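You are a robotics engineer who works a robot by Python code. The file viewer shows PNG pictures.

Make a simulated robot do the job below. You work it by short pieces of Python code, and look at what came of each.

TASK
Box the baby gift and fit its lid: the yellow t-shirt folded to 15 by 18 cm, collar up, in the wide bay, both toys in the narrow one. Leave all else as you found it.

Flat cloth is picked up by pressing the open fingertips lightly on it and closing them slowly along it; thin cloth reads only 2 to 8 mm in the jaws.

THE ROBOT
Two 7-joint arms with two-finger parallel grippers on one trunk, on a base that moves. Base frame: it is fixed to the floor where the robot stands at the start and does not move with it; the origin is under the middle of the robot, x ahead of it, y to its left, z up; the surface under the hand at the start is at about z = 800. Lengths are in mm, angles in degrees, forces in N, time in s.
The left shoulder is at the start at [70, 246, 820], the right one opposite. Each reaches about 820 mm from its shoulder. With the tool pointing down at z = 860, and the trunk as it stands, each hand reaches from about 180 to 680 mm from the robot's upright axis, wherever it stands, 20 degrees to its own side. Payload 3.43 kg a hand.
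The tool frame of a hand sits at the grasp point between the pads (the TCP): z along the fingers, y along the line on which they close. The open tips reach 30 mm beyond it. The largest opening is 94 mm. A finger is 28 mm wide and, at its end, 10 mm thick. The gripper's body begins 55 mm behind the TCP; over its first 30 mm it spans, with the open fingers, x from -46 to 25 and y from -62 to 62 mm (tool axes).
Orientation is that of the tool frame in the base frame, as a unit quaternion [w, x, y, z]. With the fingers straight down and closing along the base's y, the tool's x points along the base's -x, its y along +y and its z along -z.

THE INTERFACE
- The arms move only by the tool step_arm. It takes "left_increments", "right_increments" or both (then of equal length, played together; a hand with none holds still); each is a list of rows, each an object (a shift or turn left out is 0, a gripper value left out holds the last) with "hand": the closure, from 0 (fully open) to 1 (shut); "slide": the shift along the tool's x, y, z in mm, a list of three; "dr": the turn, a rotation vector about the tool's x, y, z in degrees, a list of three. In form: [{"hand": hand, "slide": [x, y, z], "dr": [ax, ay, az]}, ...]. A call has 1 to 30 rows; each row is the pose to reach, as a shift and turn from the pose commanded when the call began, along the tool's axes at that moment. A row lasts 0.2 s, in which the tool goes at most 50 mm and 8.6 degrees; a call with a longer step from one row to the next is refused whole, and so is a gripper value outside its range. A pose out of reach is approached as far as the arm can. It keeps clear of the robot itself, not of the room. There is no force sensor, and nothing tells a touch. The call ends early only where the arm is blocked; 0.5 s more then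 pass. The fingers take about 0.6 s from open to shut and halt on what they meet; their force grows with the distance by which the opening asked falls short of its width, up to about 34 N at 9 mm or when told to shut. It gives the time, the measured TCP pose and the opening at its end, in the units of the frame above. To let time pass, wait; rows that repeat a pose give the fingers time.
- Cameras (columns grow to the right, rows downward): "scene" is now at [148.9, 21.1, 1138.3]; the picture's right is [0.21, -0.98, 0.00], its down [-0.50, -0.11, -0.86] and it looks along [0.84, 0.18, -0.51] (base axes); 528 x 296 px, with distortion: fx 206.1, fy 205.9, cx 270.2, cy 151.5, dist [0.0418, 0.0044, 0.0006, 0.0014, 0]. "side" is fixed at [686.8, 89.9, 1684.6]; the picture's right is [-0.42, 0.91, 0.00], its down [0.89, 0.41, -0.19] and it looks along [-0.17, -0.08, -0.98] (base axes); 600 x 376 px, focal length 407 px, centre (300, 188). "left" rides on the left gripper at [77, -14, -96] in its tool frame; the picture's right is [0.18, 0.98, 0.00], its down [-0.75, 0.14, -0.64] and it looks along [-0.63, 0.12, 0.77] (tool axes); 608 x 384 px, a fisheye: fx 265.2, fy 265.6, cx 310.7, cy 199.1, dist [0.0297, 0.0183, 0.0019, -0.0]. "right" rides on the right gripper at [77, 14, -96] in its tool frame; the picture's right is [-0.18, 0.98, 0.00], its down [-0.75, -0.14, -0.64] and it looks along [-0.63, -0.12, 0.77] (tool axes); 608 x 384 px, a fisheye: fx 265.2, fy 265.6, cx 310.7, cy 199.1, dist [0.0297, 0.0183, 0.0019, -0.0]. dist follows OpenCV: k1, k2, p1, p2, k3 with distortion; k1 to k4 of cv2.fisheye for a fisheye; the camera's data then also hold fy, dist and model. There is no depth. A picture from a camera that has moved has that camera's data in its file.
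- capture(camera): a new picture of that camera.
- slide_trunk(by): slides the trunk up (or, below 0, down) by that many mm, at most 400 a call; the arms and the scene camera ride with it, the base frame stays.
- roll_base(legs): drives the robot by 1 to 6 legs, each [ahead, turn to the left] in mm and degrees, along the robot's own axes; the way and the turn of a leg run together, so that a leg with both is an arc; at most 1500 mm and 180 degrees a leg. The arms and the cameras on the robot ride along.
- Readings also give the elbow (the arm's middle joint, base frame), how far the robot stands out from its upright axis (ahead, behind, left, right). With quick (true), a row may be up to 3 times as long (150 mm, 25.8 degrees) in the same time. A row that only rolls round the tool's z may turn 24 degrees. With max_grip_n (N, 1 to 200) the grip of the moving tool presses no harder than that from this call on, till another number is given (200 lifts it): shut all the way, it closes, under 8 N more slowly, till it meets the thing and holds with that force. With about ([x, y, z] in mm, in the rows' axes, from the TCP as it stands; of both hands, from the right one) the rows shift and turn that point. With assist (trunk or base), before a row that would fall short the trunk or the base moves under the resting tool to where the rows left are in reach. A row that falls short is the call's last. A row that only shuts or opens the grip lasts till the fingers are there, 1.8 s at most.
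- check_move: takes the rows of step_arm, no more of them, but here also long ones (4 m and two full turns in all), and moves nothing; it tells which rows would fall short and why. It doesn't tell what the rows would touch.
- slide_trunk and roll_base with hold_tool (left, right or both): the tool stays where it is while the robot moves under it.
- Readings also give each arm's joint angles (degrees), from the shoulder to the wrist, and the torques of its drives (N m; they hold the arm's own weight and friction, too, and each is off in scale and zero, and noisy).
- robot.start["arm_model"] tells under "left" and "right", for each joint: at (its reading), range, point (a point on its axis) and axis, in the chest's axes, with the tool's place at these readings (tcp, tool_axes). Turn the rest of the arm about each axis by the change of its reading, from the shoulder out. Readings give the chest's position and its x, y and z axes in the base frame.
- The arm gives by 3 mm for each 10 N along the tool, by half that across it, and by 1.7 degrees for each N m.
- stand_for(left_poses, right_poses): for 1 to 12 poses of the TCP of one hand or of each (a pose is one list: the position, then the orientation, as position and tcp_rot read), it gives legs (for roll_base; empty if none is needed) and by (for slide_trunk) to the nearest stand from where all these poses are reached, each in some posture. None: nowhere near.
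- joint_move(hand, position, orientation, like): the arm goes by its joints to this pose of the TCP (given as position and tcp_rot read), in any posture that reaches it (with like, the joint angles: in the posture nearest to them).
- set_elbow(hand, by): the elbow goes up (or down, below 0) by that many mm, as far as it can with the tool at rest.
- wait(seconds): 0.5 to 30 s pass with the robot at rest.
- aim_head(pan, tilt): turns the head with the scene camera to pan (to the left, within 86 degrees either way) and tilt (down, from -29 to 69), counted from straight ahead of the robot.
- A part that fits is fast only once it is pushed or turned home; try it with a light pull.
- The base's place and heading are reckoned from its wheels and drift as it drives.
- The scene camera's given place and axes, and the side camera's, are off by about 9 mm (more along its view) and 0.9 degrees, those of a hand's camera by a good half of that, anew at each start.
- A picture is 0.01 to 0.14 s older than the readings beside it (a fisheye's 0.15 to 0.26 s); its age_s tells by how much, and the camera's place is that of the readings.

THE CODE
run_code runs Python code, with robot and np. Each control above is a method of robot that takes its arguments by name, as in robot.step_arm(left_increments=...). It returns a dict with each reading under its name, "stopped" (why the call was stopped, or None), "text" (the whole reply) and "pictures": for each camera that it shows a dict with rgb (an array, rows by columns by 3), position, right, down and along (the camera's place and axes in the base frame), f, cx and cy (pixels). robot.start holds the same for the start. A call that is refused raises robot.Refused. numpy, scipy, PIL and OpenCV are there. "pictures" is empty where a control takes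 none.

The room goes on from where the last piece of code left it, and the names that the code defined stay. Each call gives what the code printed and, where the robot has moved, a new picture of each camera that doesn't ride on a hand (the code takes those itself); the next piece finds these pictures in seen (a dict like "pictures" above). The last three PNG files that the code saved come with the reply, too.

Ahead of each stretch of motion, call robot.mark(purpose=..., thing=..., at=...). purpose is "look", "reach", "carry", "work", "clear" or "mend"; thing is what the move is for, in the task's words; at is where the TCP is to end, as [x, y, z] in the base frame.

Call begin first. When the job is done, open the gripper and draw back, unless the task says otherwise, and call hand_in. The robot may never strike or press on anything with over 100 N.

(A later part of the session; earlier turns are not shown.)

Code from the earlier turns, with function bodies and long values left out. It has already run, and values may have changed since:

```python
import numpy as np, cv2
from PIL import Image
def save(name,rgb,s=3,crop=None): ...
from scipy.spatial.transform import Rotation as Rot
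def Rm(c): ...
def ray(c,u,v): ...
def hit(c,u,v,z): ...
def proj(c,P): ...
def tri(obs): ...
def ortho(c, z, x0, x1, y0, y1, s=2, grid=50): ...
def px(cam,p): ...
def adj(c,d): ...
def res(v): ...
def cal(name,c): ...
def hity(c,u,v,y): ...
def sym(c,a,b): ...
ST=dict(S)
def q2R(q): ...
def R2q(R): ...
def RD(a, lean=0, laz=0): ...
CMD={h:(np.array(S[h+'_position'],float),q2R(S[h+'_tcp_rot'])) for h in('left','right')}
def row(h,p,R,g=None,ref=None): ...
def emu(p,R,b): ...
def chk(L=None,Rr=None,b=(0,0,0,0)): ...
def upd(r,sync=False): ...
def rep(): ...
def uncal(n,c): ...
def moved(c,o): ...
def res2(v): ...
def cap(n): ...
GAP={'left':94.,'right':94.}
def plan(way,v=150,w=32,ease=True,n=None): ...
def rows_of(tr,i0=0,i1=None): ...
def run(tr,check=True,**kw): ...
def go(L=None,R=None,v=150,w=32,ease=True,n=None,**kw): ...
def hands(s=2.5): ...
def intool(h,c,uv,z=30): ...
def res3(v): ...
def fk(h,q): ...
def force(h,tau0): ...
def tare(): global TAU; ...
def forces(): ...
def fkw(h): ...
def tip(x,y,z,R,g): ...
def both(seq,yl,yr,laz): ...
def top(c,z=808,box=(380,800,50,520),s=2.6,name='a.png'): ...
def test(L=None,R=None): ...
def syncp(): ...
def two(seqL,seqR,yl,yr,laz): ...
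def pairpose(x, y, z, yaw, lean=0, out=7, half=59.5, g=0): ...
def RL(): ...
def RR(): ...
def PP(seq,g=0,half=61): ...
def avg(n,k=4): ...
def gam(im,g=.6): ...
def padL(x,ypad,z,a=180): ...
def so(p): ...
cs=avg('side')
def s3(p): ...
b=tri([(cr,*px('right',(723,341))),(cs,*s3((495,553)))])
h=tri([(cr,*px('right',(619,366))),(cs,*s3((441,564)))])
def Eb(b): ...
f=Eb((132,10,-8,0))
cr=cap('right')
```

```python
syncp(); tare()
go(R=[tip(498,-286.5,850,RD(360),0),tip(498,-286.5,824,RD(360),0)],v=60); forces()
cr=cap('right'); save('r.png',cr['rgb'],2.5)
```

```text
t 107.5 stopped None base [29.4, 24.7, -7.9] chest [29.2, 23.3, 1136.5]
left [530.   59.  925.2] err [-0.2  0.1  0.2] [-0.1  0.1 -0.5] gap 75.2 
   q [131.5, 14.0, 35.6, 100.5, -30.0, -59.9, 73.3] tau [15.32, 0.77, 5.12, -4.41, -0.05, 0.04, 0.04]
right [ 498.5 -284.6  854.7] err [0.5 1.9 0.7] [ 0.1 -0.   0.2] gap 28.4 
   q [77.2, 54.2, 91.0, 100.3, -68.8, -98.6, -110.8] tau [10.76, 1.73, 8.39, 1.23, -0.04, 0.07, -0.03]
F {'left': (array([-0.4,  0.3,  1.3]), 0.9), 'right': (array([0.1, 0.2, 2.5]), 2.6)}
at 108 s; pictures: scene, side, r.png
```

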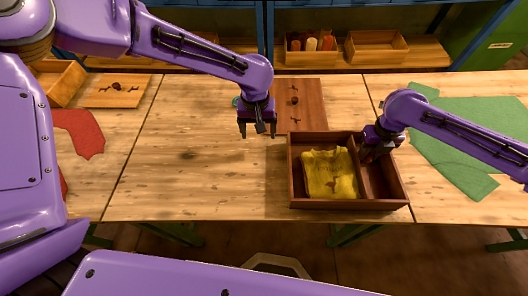

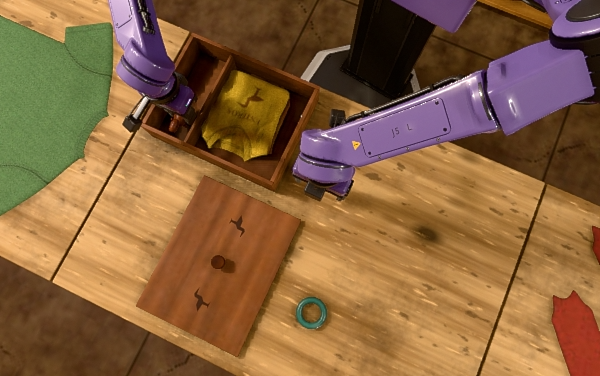

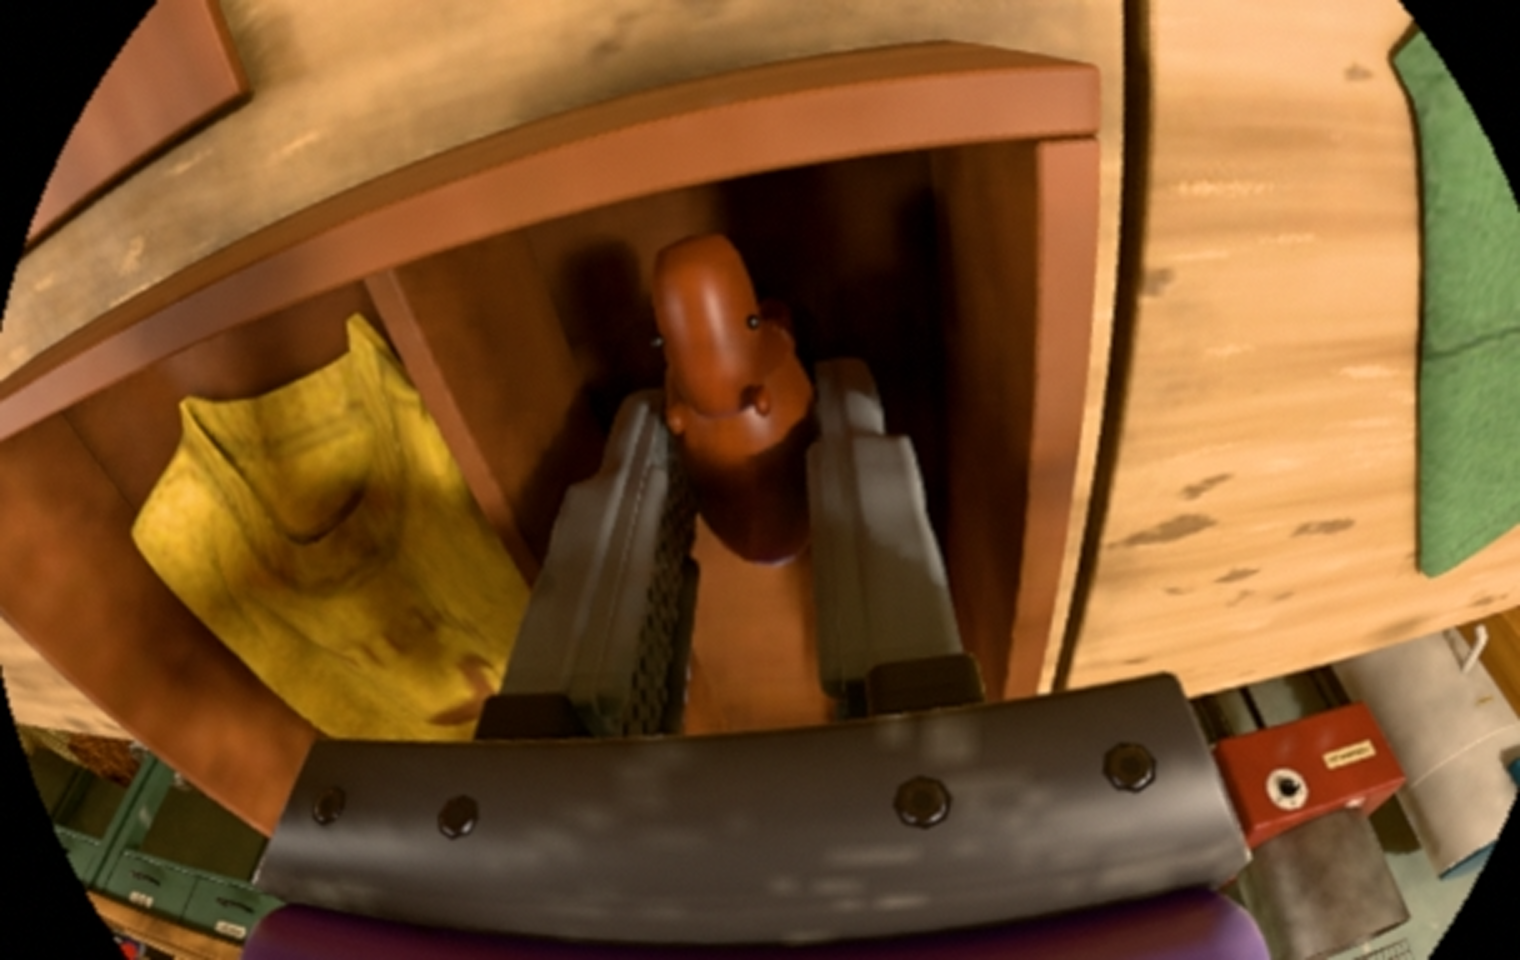

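```python
robot.mark(purpose='clear',thing='toy (wooden animal)',at=[500,-380,950])
go(R=[tip(498,-287,823,RD(360),30),tip(498,-287,823,RD(360),38)],ease=False,n=3)
go(R=[tip(498,-287,885,RD(360),38),tip(500,-380,922,RD(350),50)],v=120)
cr=cap('right'); save('r.png',cr['rgb'],2.5)
robot.mark(purpose='reach',thing='toy (ring)',at=[635,44,925])
r=upd(robot.roll_base(legs=[[105,0]]),True); rep()
C=hands(); save('a.png',C['scene']['rgb'],3)
```

```text
t 108.7 stopped None base [29.4, 24.7, -7.9] chest [29.3, 23.4, 1136.4]
left [530.   59.1 925.2] err [-0.2  0.2  0.2] [-0.2  0.1 -0.5] gap 75.2 
   q [131.5, 14.0, 35.6, 100.5, -30.0, -60.0, 73.3] tau [15.82, 1.53, 5.12, -4.39, -0.06, 0.06, 0.08]
right [ 498.3 -284.6  852.9] err [ 0.3  2.4 -0.1] [-0.2  0.1  0. ] gap 37.5 
   q [77.2, 54.1, 90.7, 100.2, -69.1, -98.5, -110.9] tau [12.2, 1.6, 9.95, 1.17, 0.01, 0.02, -0.02]
t 111.1 stopped None base [29.4, 24.7, -7.9] chest [28.8, 24.0, 1140.8]
left [530.1  59.  924.8] err [-0.1  0.1 -0.2] [-0.1  0.2 -0.5] gap 75.2 
   q [131.2, 13.9, 35.5, 100.4, -30.3, -59.5, 73.3] tau [16.28, 1.33, 4.98, -4.3, -0.03, 0.01, 0.06]
right [ 499.4 -379.5  952.2] err [-0.6  0.5  0.2] [ 0.   0.  -0.1] gap 50.1 
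   q [85.4, 64.0, 95.8, 97.1, -55.1, -112.2, -108.0] tau [11.57, 0.98, 9.36, 0.55, -0.07, -0.14, -0.04]
t 113.0 stopped None base [136.5, 11.9, -7.7] chest [134.8, 9.1, 1140.9]
left [634.4  46.9 925.5] err [0. 0. 0.] [0. 0. 0.] gap 75.2 
   q [131.2, 13.9, 35.5, 100.4, -30.3, -59.5, 73.3] tau [15.94, 0.8, 4.96, -4.12, -0.09, 0.12, 0.08]
right [ 605.  -392.2  951.5] err [0. 0. 0.] [0. 0. 0.] gap 50.1 
   q [85.5, 64.0, 95.8, 97.0, -55.1, -112.3, -108.1] tau [11.59, 0.85, 9.74, 0.64, -0.08, 0.01, -0.02]
at 113 s; pictures: scene, side, l.png, r.png, a.png
```

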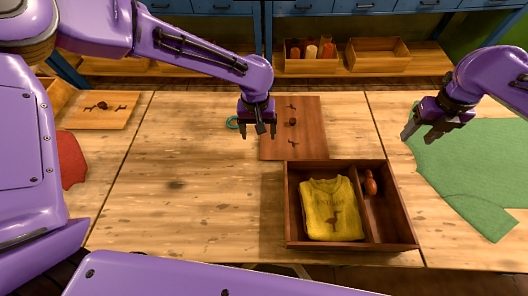

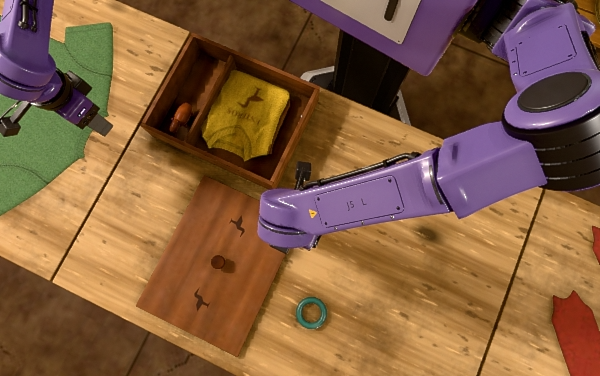

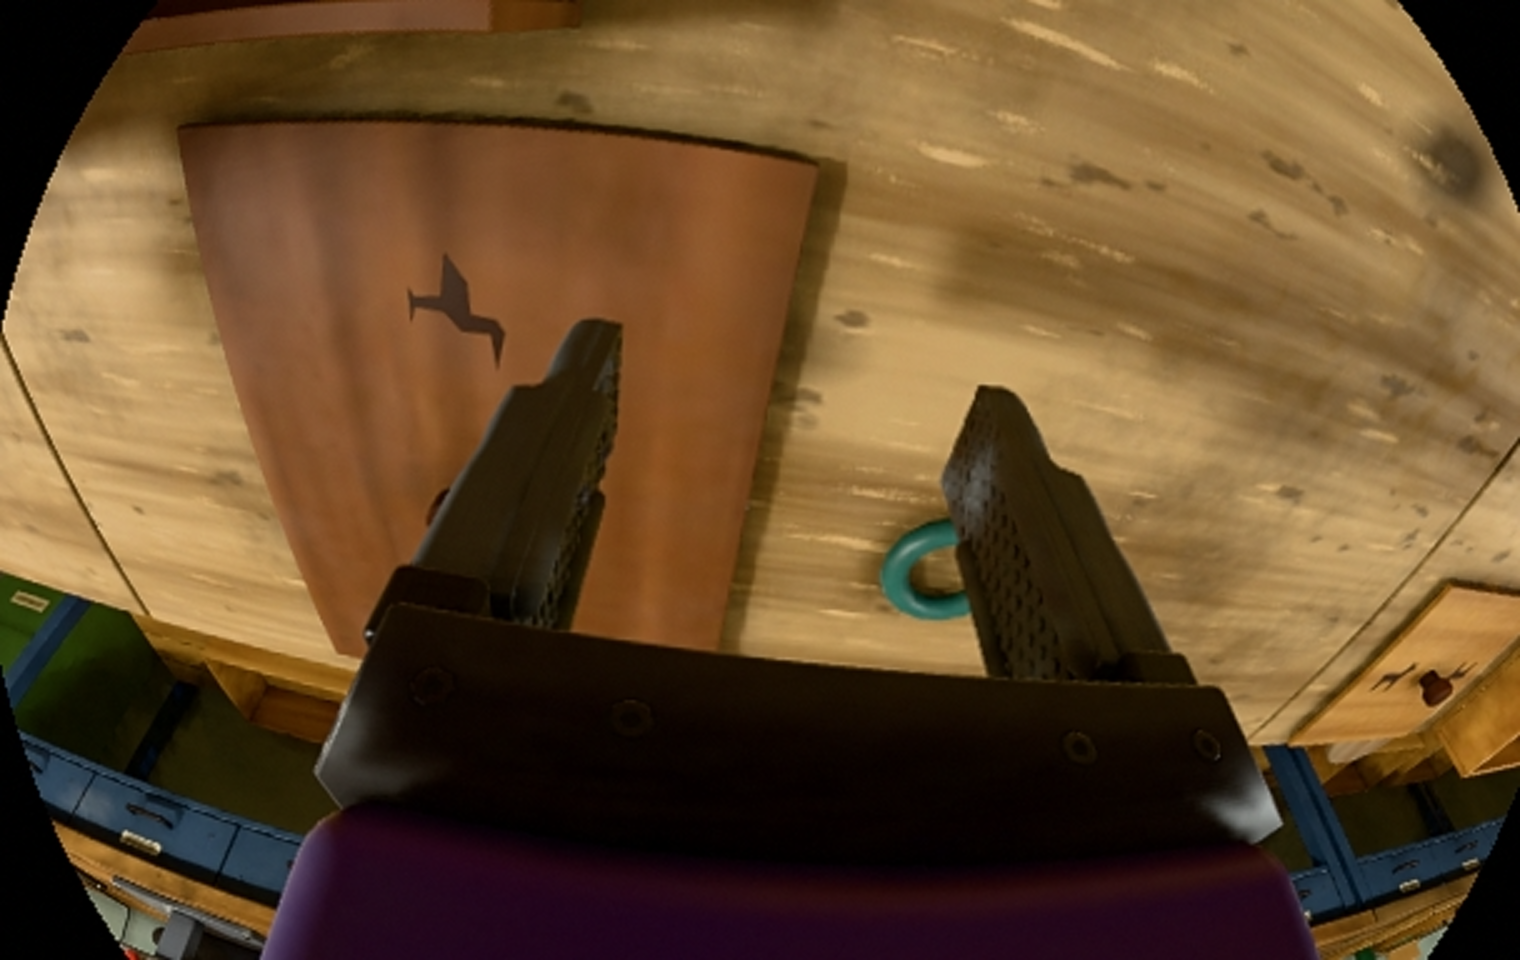

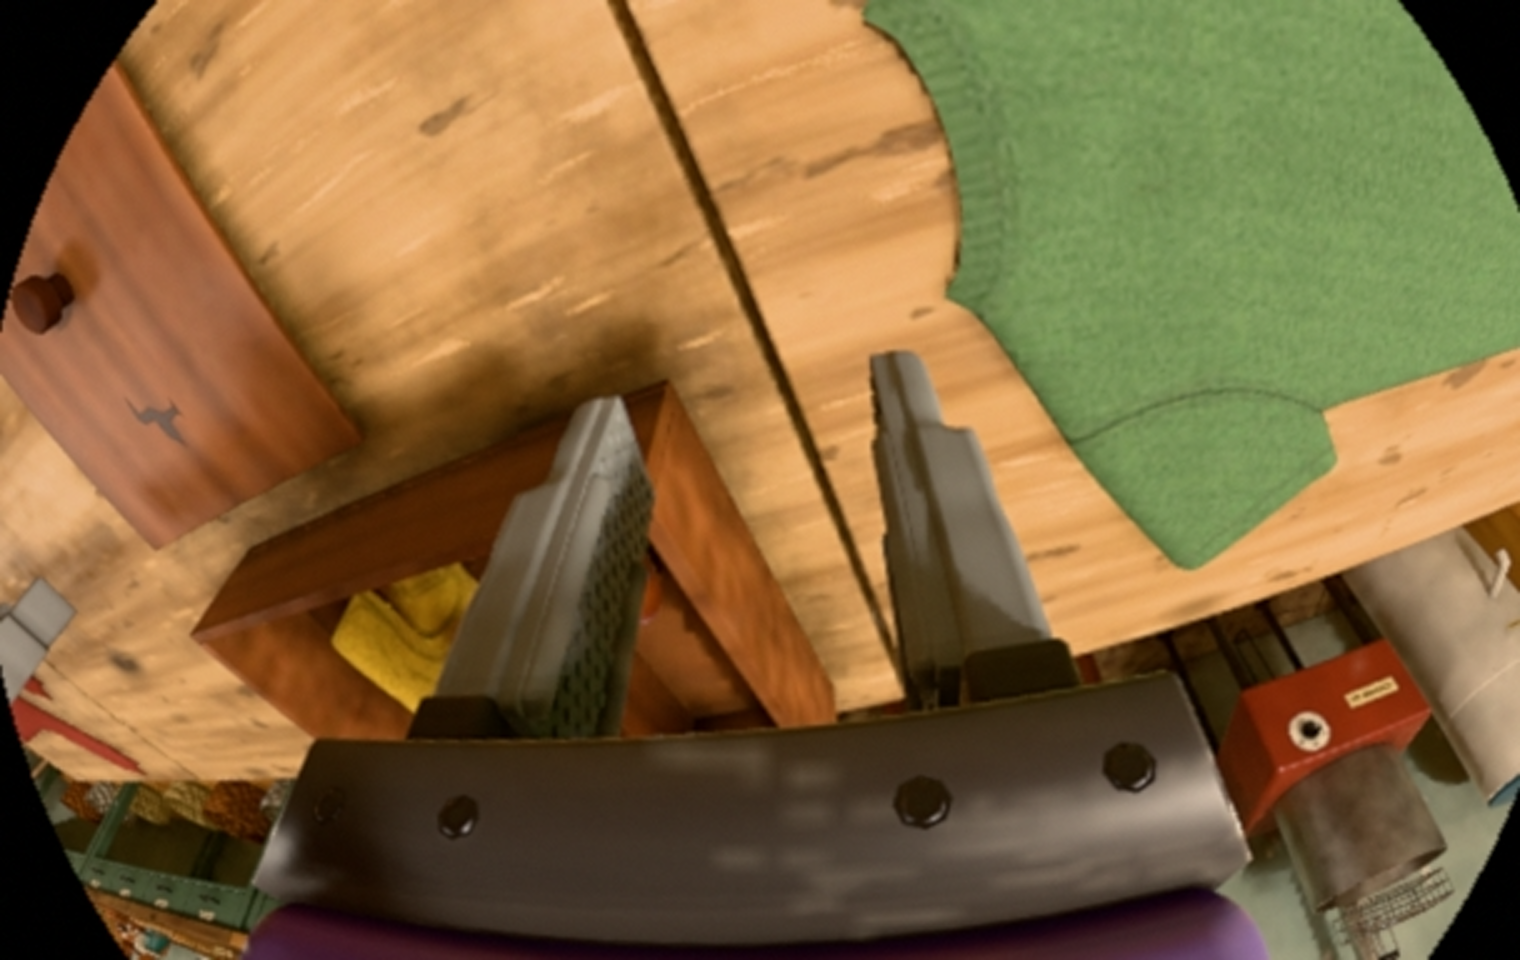

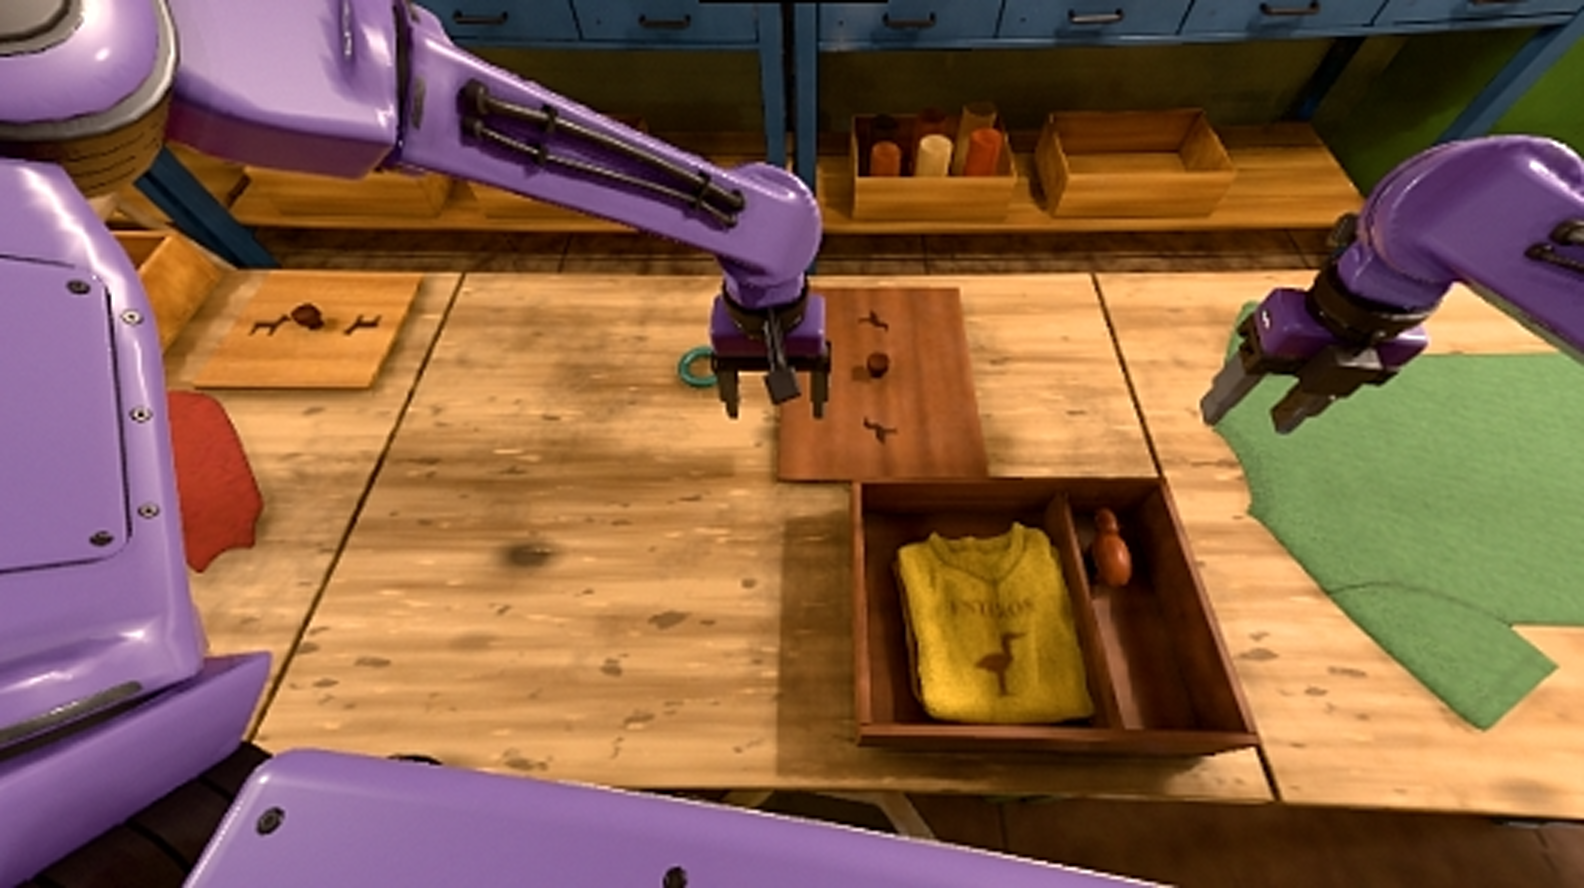

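```python
print('lid',hit(C['left'],*px('left',(818,165)),809).round(1),hit(C['left'],*px('left',(177,128)),809).round(1))
robot.mark(purpose='reach',thing='toy (ring)',at=[763,146,834])
go(L=[tip(735,128,868,RD(145),84),tip(762,146,838,RD(135),84)],v=130,w=34)
cl=avg('left',2); save('l.png',cl['rgb'],2.5); im=ortho(cl,807,700,830,80,210,7,10); Image.fromarray(im).save('a.png')
def ringfit(c,z,box,s=7):
    im=ortho(c,z,*box,s,0).astype(int); m=((im[...,1]>im[...,0]+15)).astype(np.uint8)
    cn=max(cv2.findContours(m,cv2.RETR_EXTERNAL,cv2.CHAIN_APPROX_NONE)[0],key=len); (u,v),(a,b),t=cv2.fitEllipse(cv2.convexHull(cn))
    return round(box[1]-v/s,1),round(box[3]-u/s,1),round(a/s,1),round(b/s,1)
print(ringfit(cl,807,(700,830,80,210)))
```

```text
lid [598.4  48.8 809. ] [ 599.  -189.6  809. ]
t 115.2 stopped None base [136.5, 11.9, -7.7] chest [133.6, 9.0, 1139.7]
left [761.  144.5 868.6] err [-1.  -1.5  0.6] [-0.1  0.1  0.2] gap 83.9 
   q [108.4, 25.2, 43.1, 71.6, -38.1, -72.2, 13.8] tau [19.61, -1.05, 5.99, -3.23, -0.15, 0.09, 0.11]
right [ 605.7 -390.4  951.2] err [ 0.7  1.8 -0.3] [0. 0. 0.] gap 50.1 
   q [85.4, 64.0, 95.8, 97.0, -55.1, -112.3, -108.1] tau [11.75, 0.42, 9.89, 0.28, -0.02, -0.09, -0.02]
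(765.1, 149.3, 63.2, 65.0)
at 115 s; pictures: scene, side, l.png, a.png
```

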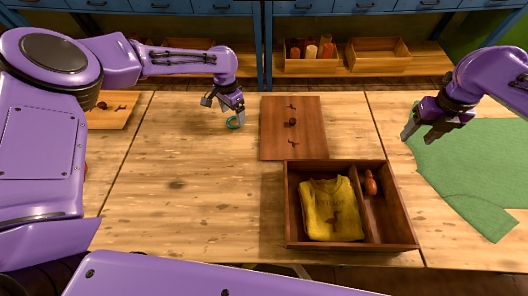

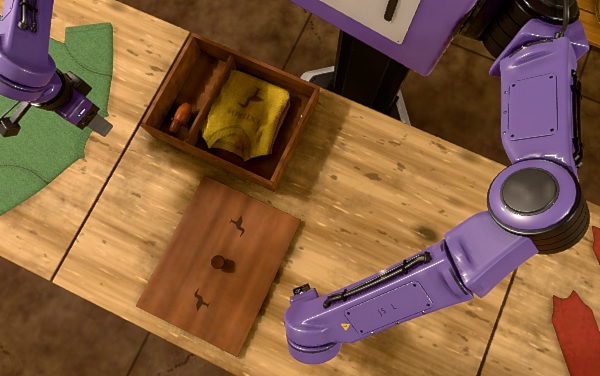

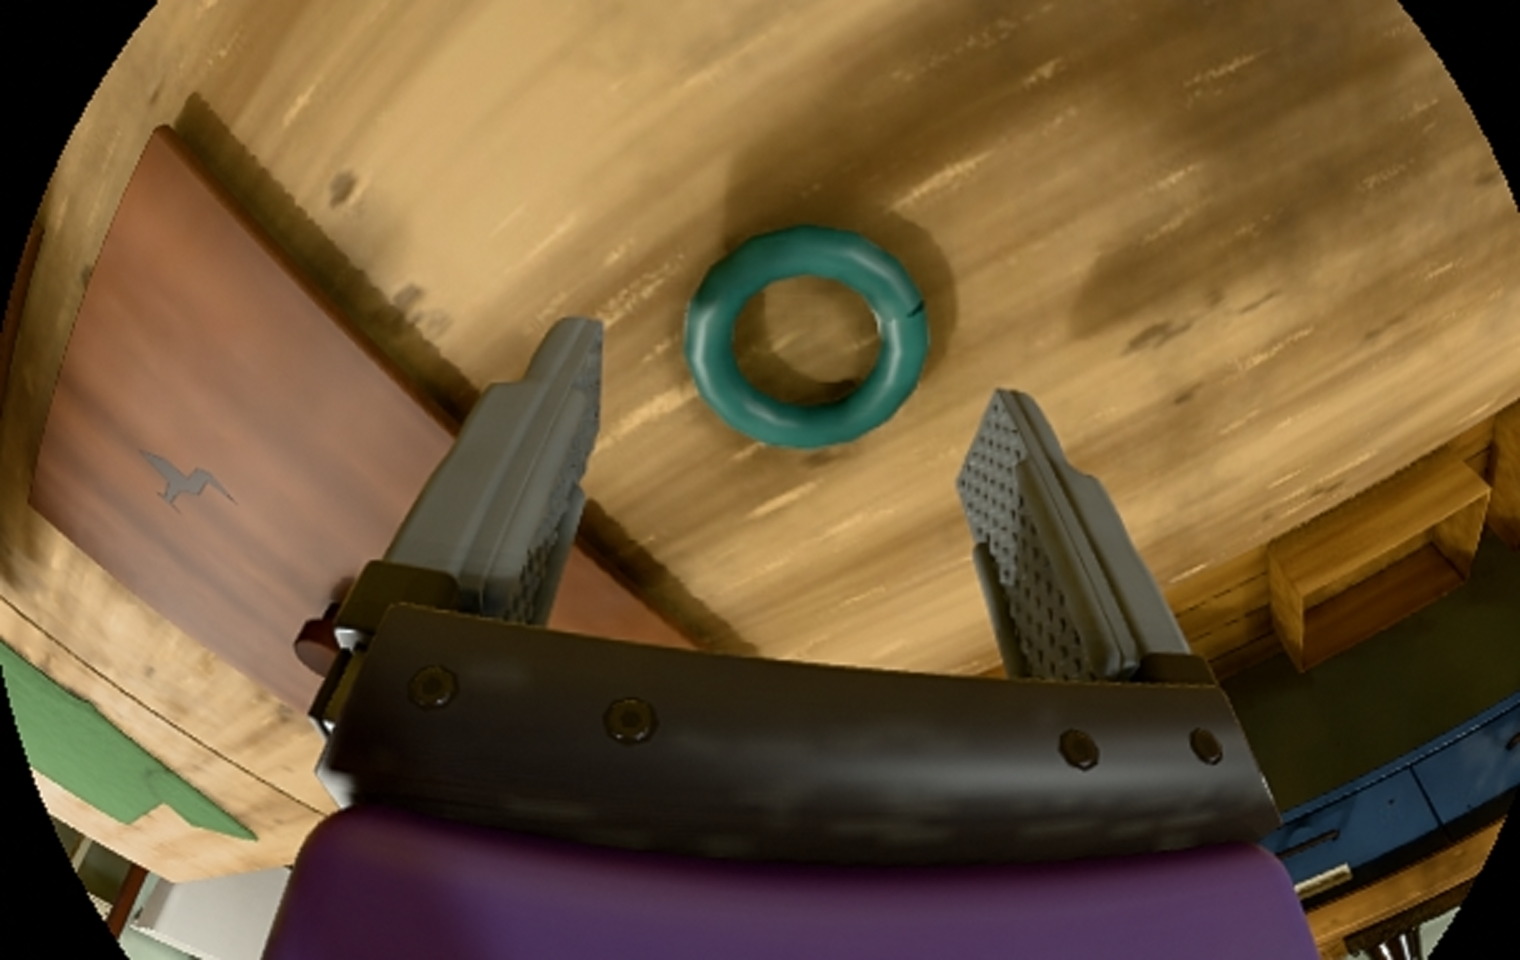

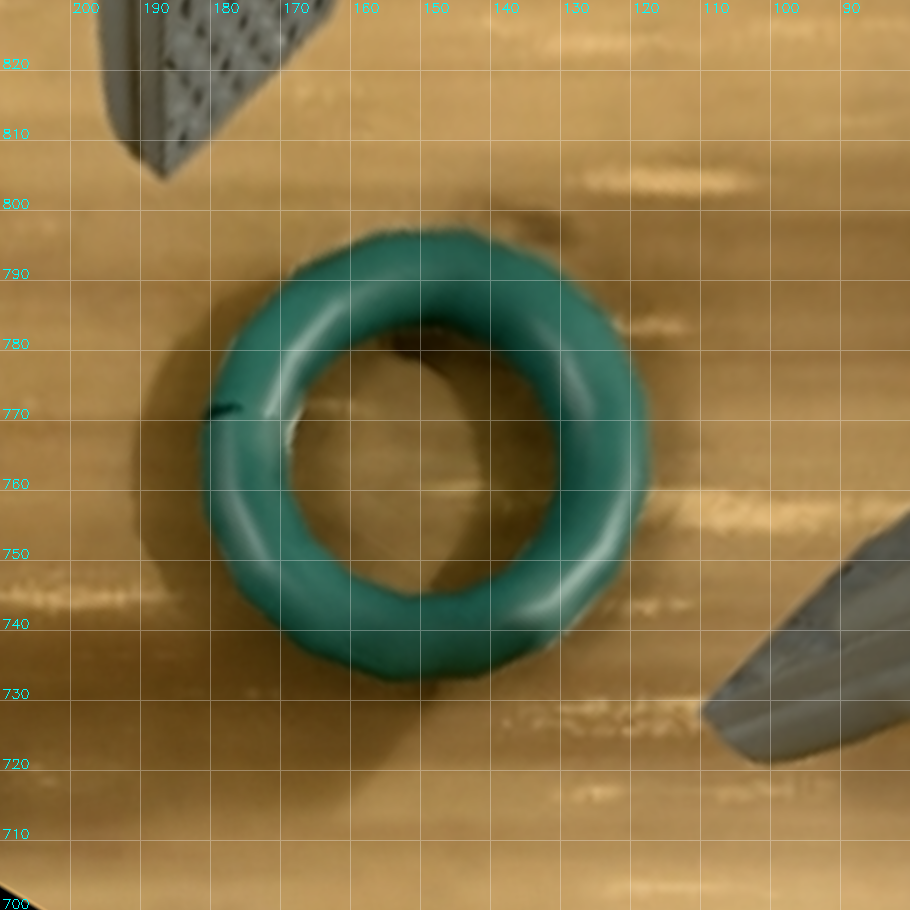

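```python
import inspect
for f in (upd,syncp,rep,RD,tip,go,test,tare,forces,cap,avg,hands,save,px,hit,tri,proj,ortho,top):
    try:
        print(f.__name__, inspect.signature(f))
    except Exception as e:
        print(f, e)
rep()
C=hands()
print(type(C))
```

```text
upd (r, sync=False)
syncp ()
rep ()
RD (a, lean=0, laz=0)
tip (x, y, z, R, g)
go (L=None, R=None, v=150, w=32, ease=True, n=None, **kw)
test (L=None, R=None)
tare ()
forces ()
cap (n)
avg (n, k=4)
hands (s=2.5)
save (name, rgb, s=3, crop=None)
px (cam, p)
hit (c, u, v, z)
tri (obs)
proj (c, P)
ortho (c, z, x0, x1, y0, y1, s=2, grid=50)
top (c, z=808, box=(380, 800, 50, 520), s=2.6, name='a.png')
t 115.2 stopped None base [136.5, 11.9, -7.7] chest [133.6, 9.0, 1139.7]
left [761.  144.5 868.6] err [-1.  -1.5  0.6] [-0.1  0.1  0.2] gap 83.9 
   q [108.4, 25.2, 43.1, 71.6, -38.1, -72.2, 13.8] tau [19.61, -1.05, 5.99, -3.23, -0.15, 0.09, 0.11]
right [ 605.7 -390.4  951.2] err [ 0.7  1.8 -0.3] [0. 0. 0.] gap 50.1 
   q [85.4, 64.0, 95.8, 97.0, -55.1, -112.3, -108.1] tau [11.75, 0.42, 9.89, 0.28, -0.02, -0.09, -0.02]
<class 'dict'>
at 115 s; pictures: l.png, r.png
```

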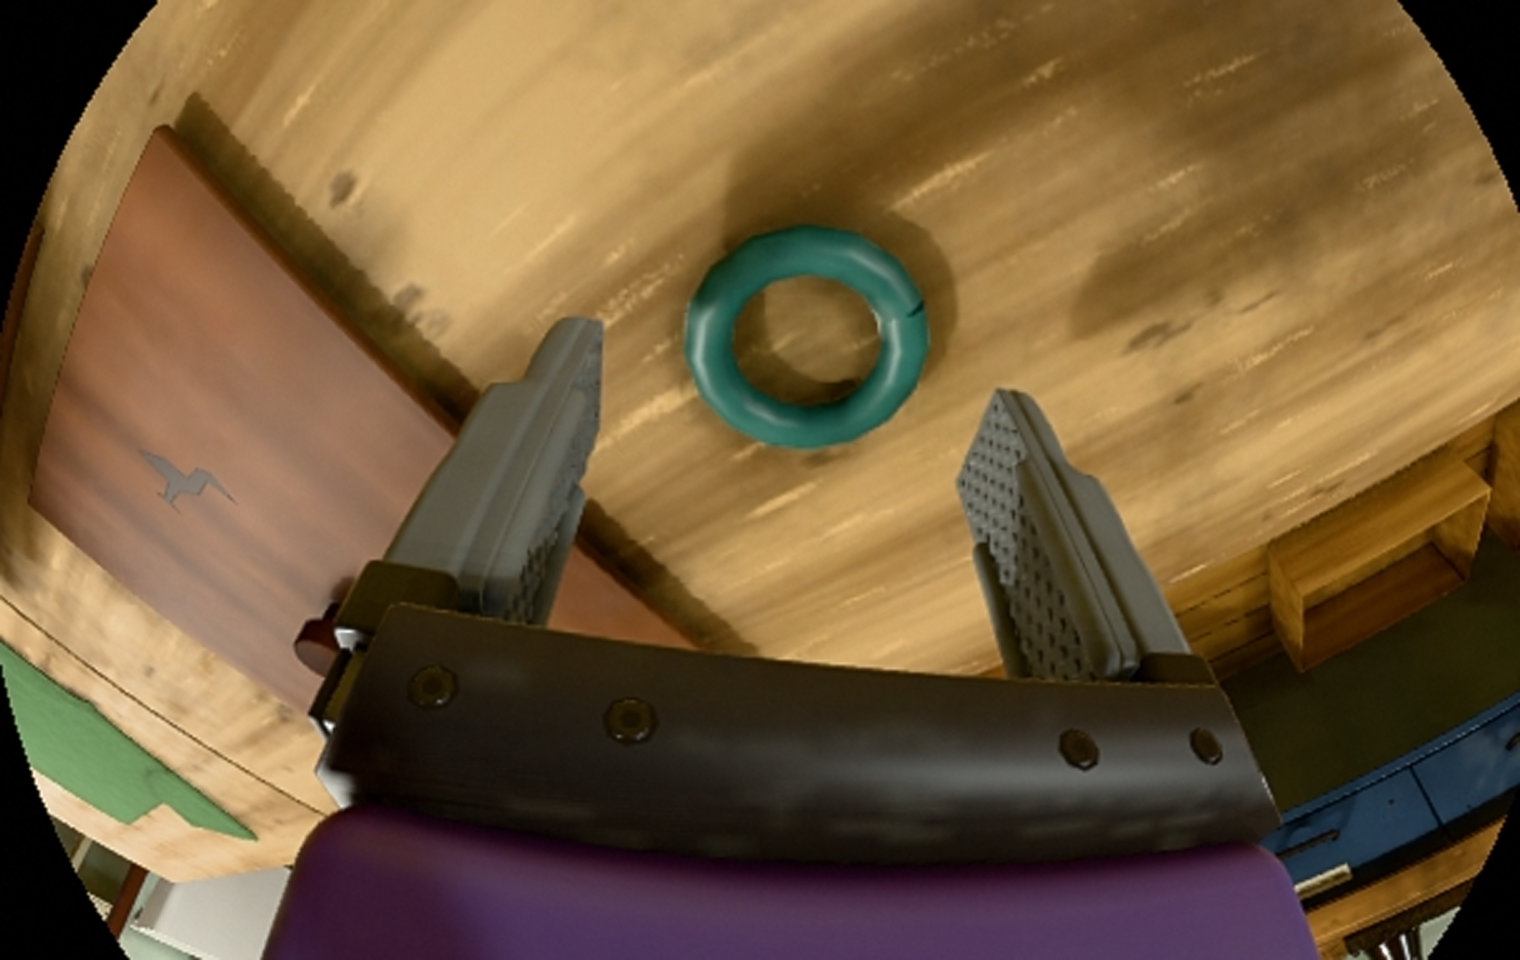

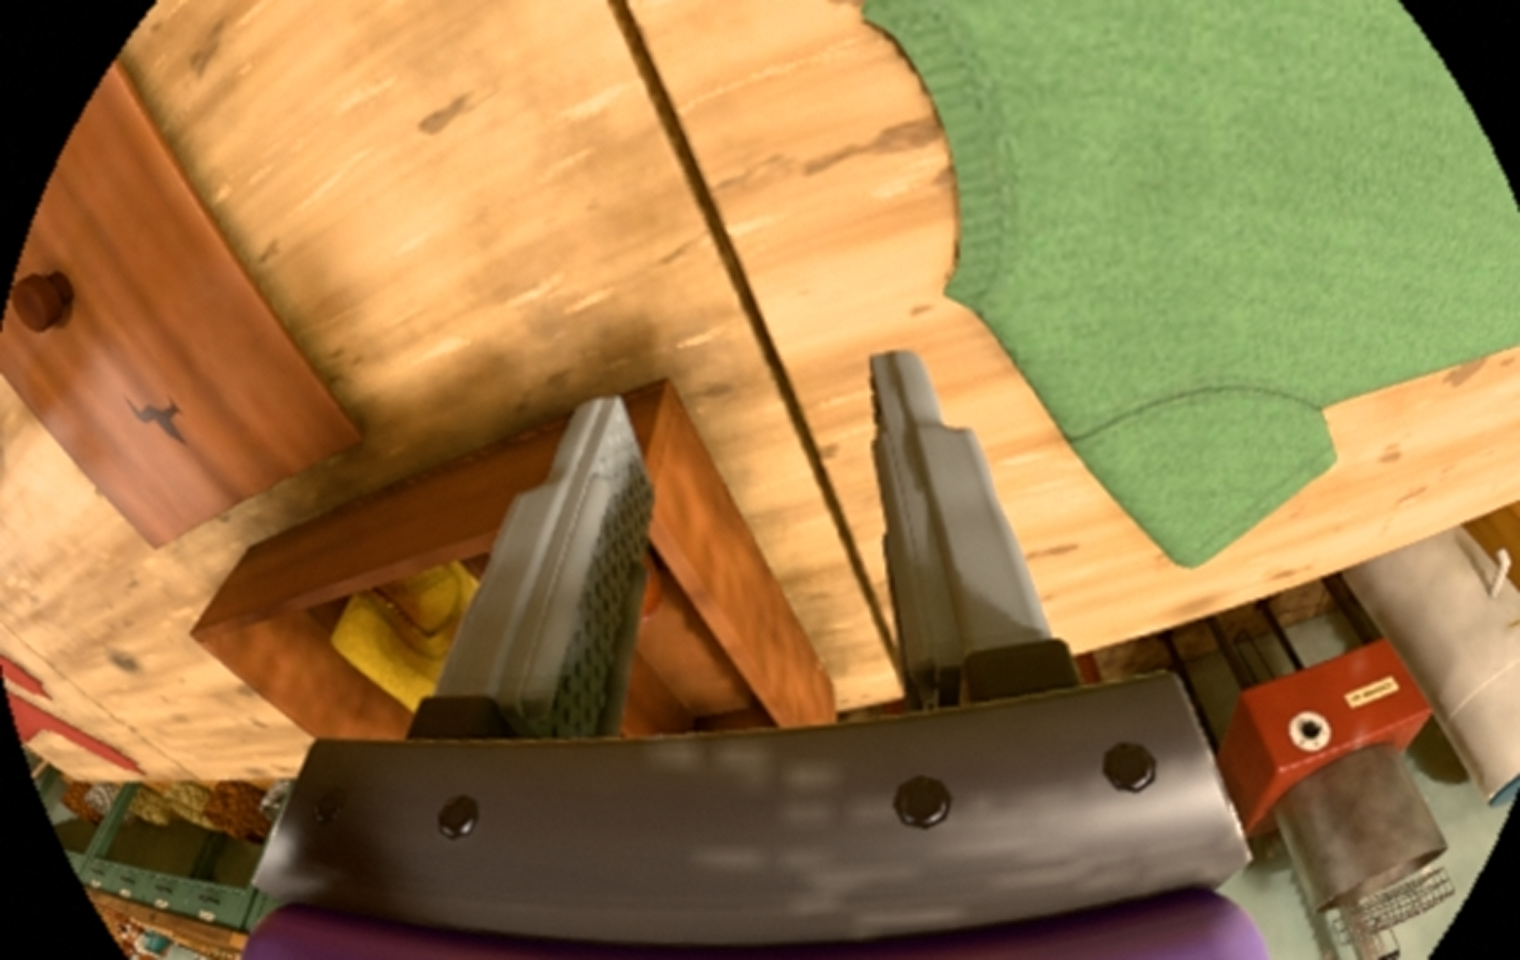

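```python
save('s.png',C['side']['rgb'],3)
save('c.png',C['scene']['rgb'],3)
for p in [(806,226),(806,448),(685,335),(929,335)]:
    print(hit(C['left'],*px('left',p),807))
print(CMD,GAP)
```

```text
[737.77709039 166.74807242 807.        ]
[792.081195  131.4861477 807.       ]
[744.33622765 125.26204566 807.        ]
[779.56660516 177.79813434 807.        ]
{'left': (array([762., 146., 868.]), array([[-0.70710678,  0.70710678,  0.        ],
       [ 0.70710678,  0.70710678,  0.        ],
       [ 0.        ,  0.        , -1.        ]])), 'right': (array([ 605. , -392.2,  951.5]), array([[ 0.9851993 , -0.17141279,  0.        ],
       [-0.17141279, -0.9851993 , -0.        ],
       [ 0.        ,  0.        , -1.        ]]))} {'left': np.float64(84.0), 'right': np.float64(50.0)}
at 115 s; pictures: s.png, c.png
```

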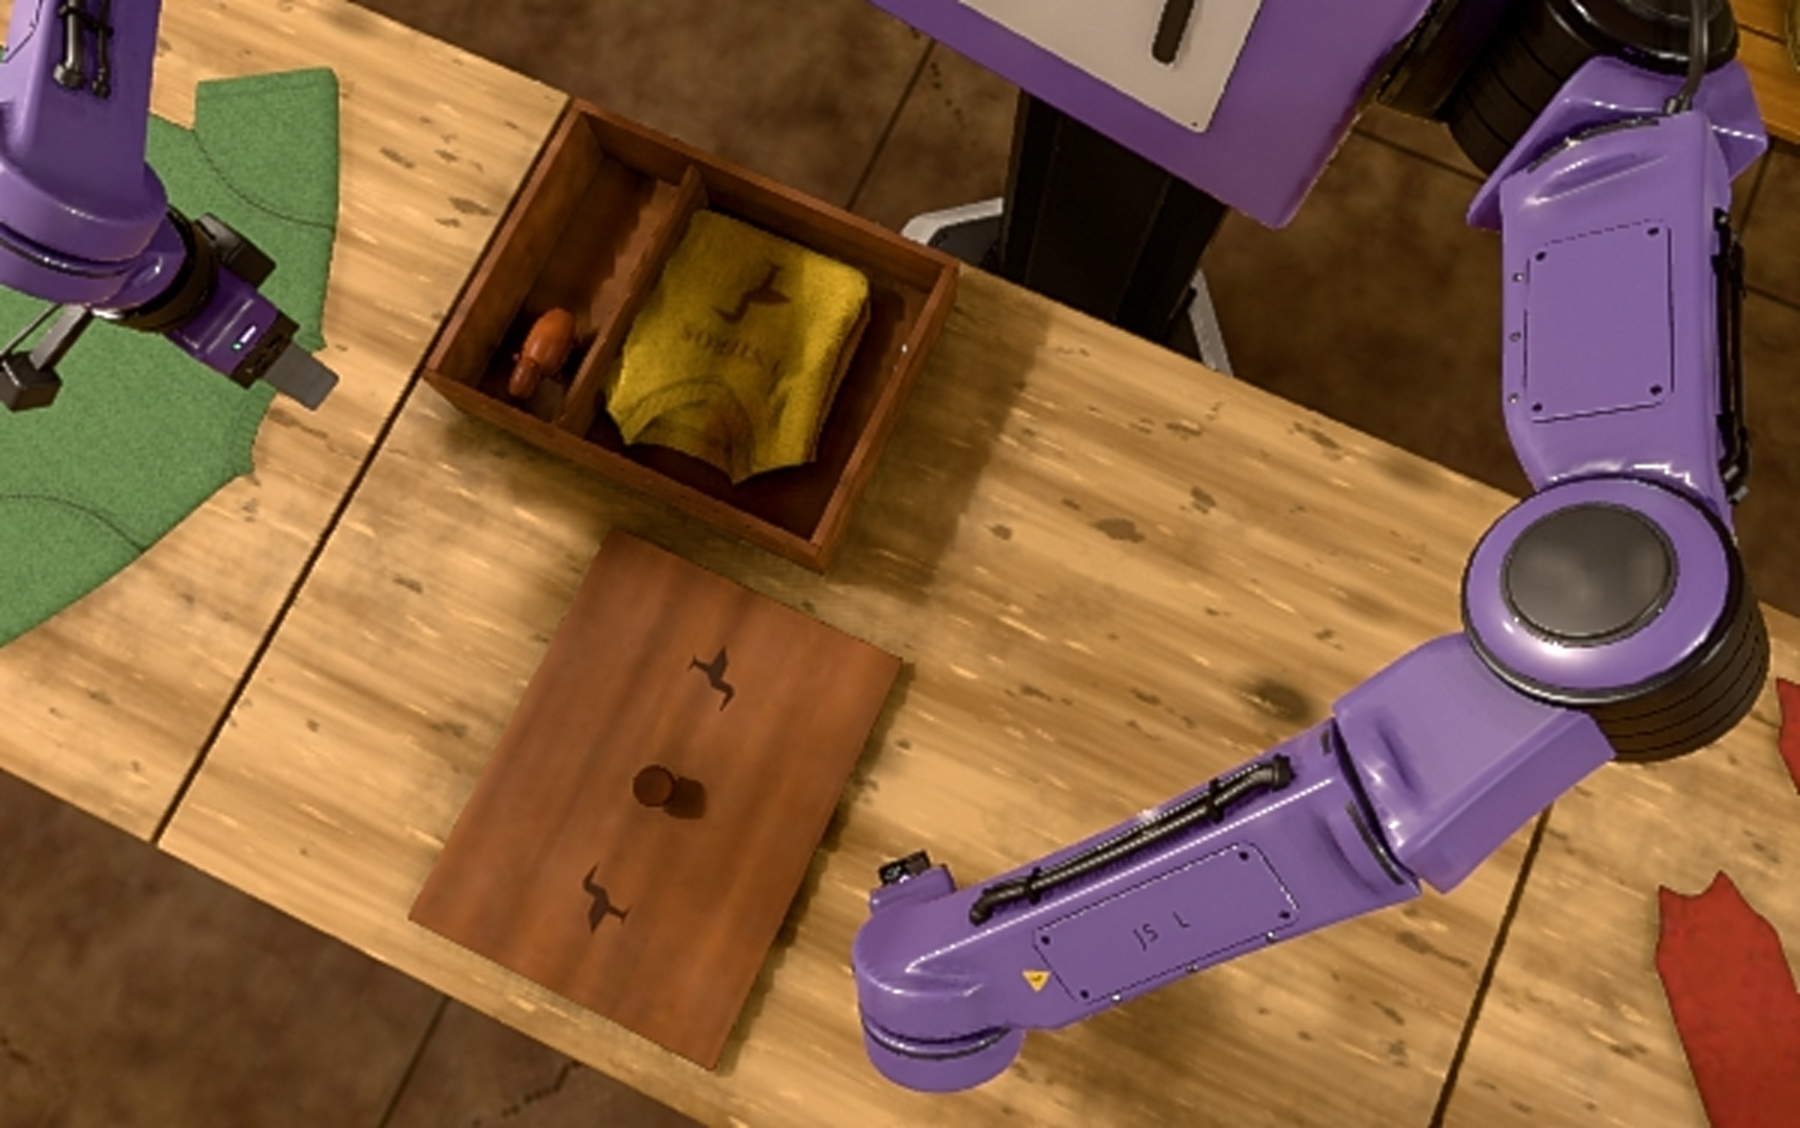

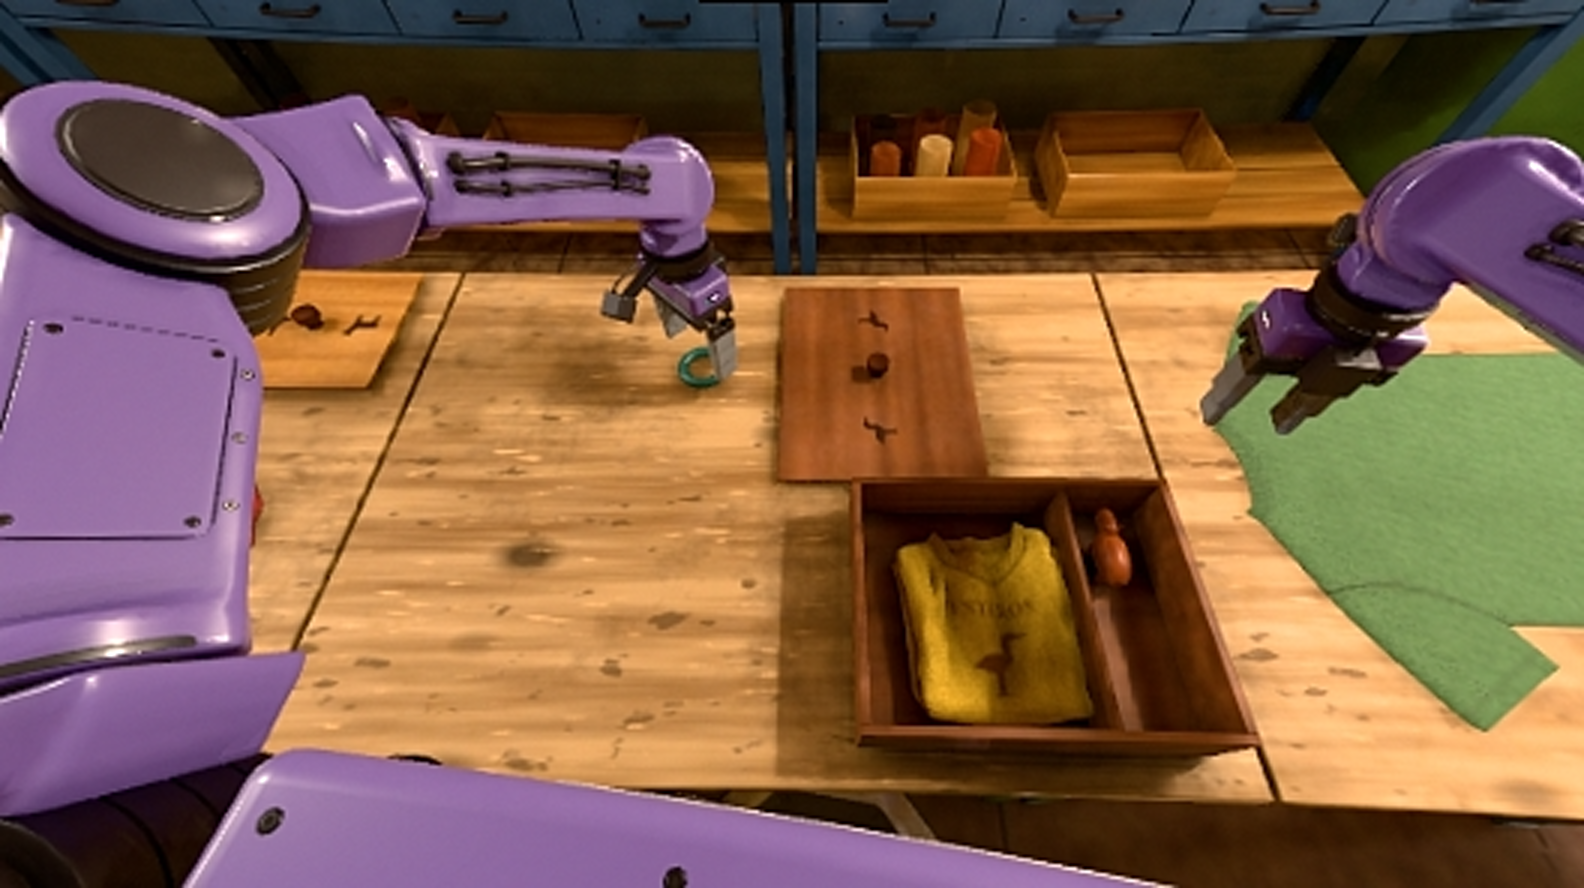

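```python
syncp(); tare()
robot.mark(purpose='reach',thing='toy ring',at=[765,149,833])
go(L=[tip(765,149,820,RD(135),84),tip(765,149,803,RD(135),84)],v=110)
forces()
r=upd(robot.step_arm(left_increments=[{'hand':1.0}],max_grip_n=15)); GAP['left']=0
rep(); forces()
C=hands()
```

```text
t 116.4 stopped None base [136.5, 11.9, -7.7] chest [133.7, 9.1, 1139.7]
left [768.3 150.8 831.6] err [ 3.3  1.8 -1.4] [-0.1  0.1  0.2] gap 83.9 
   q [103.5, 23.6, 42.4, 67.2, -39.0, -68.9, 10.7] tau [19.01, -1.16, 5.92, -3.5, -0.18, 0.06, 0.03]
right [ 605.8 -390.3  951.3] err [0.1 0.1 0.1] [0. 0. 0.] gap 50.1 
   q [85.4, 64.0, 95.8, 97.1, -55.1, -112.3, -108.1] tau [11.56, 0.63, 10.01, 0.34, -0.03, -0.1, 0.0]
F {'left': (array([-0.2, -0.1,  0.9]), 0.8), 'right': (array([0.2, 0.1, 0.1]), 0.1)}
t 117.8 stopped None base [136.5, 11.9, -7.7] chest [133.6, 9.0, 1139.7]
left [768.1 150.6 831.6] err [ 3.1  1.6 -1.4] [-0.1  0.1  0.2] gap 63.2 
   q [103.5, 23.5, 42.3, 67.3, -39.0, -68.8, 10.7] tau [19.54, -1.35, 5.93, -3.65, -0.02, -0.05, 0.03]
right [ 605.8 -390.3  951.2] err [0.1 0.1 0. ] [0. 0. 0.] gap 50.1 
   q [85.4, 64.0, 95.8, 97.0, -55.1, -112.3, -108.1] tau [11.74, 0.87, 9.77, 0.36, 0.0, -0.07, 0.0]
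F {'left': (array([ 0.9, -0.1, -0.7]), -0.0), 'right': (array([ 0.3,  0.1, -0. ]), 0.1)}
at 118 s; pictures: scene, side, l.png, r.png
```

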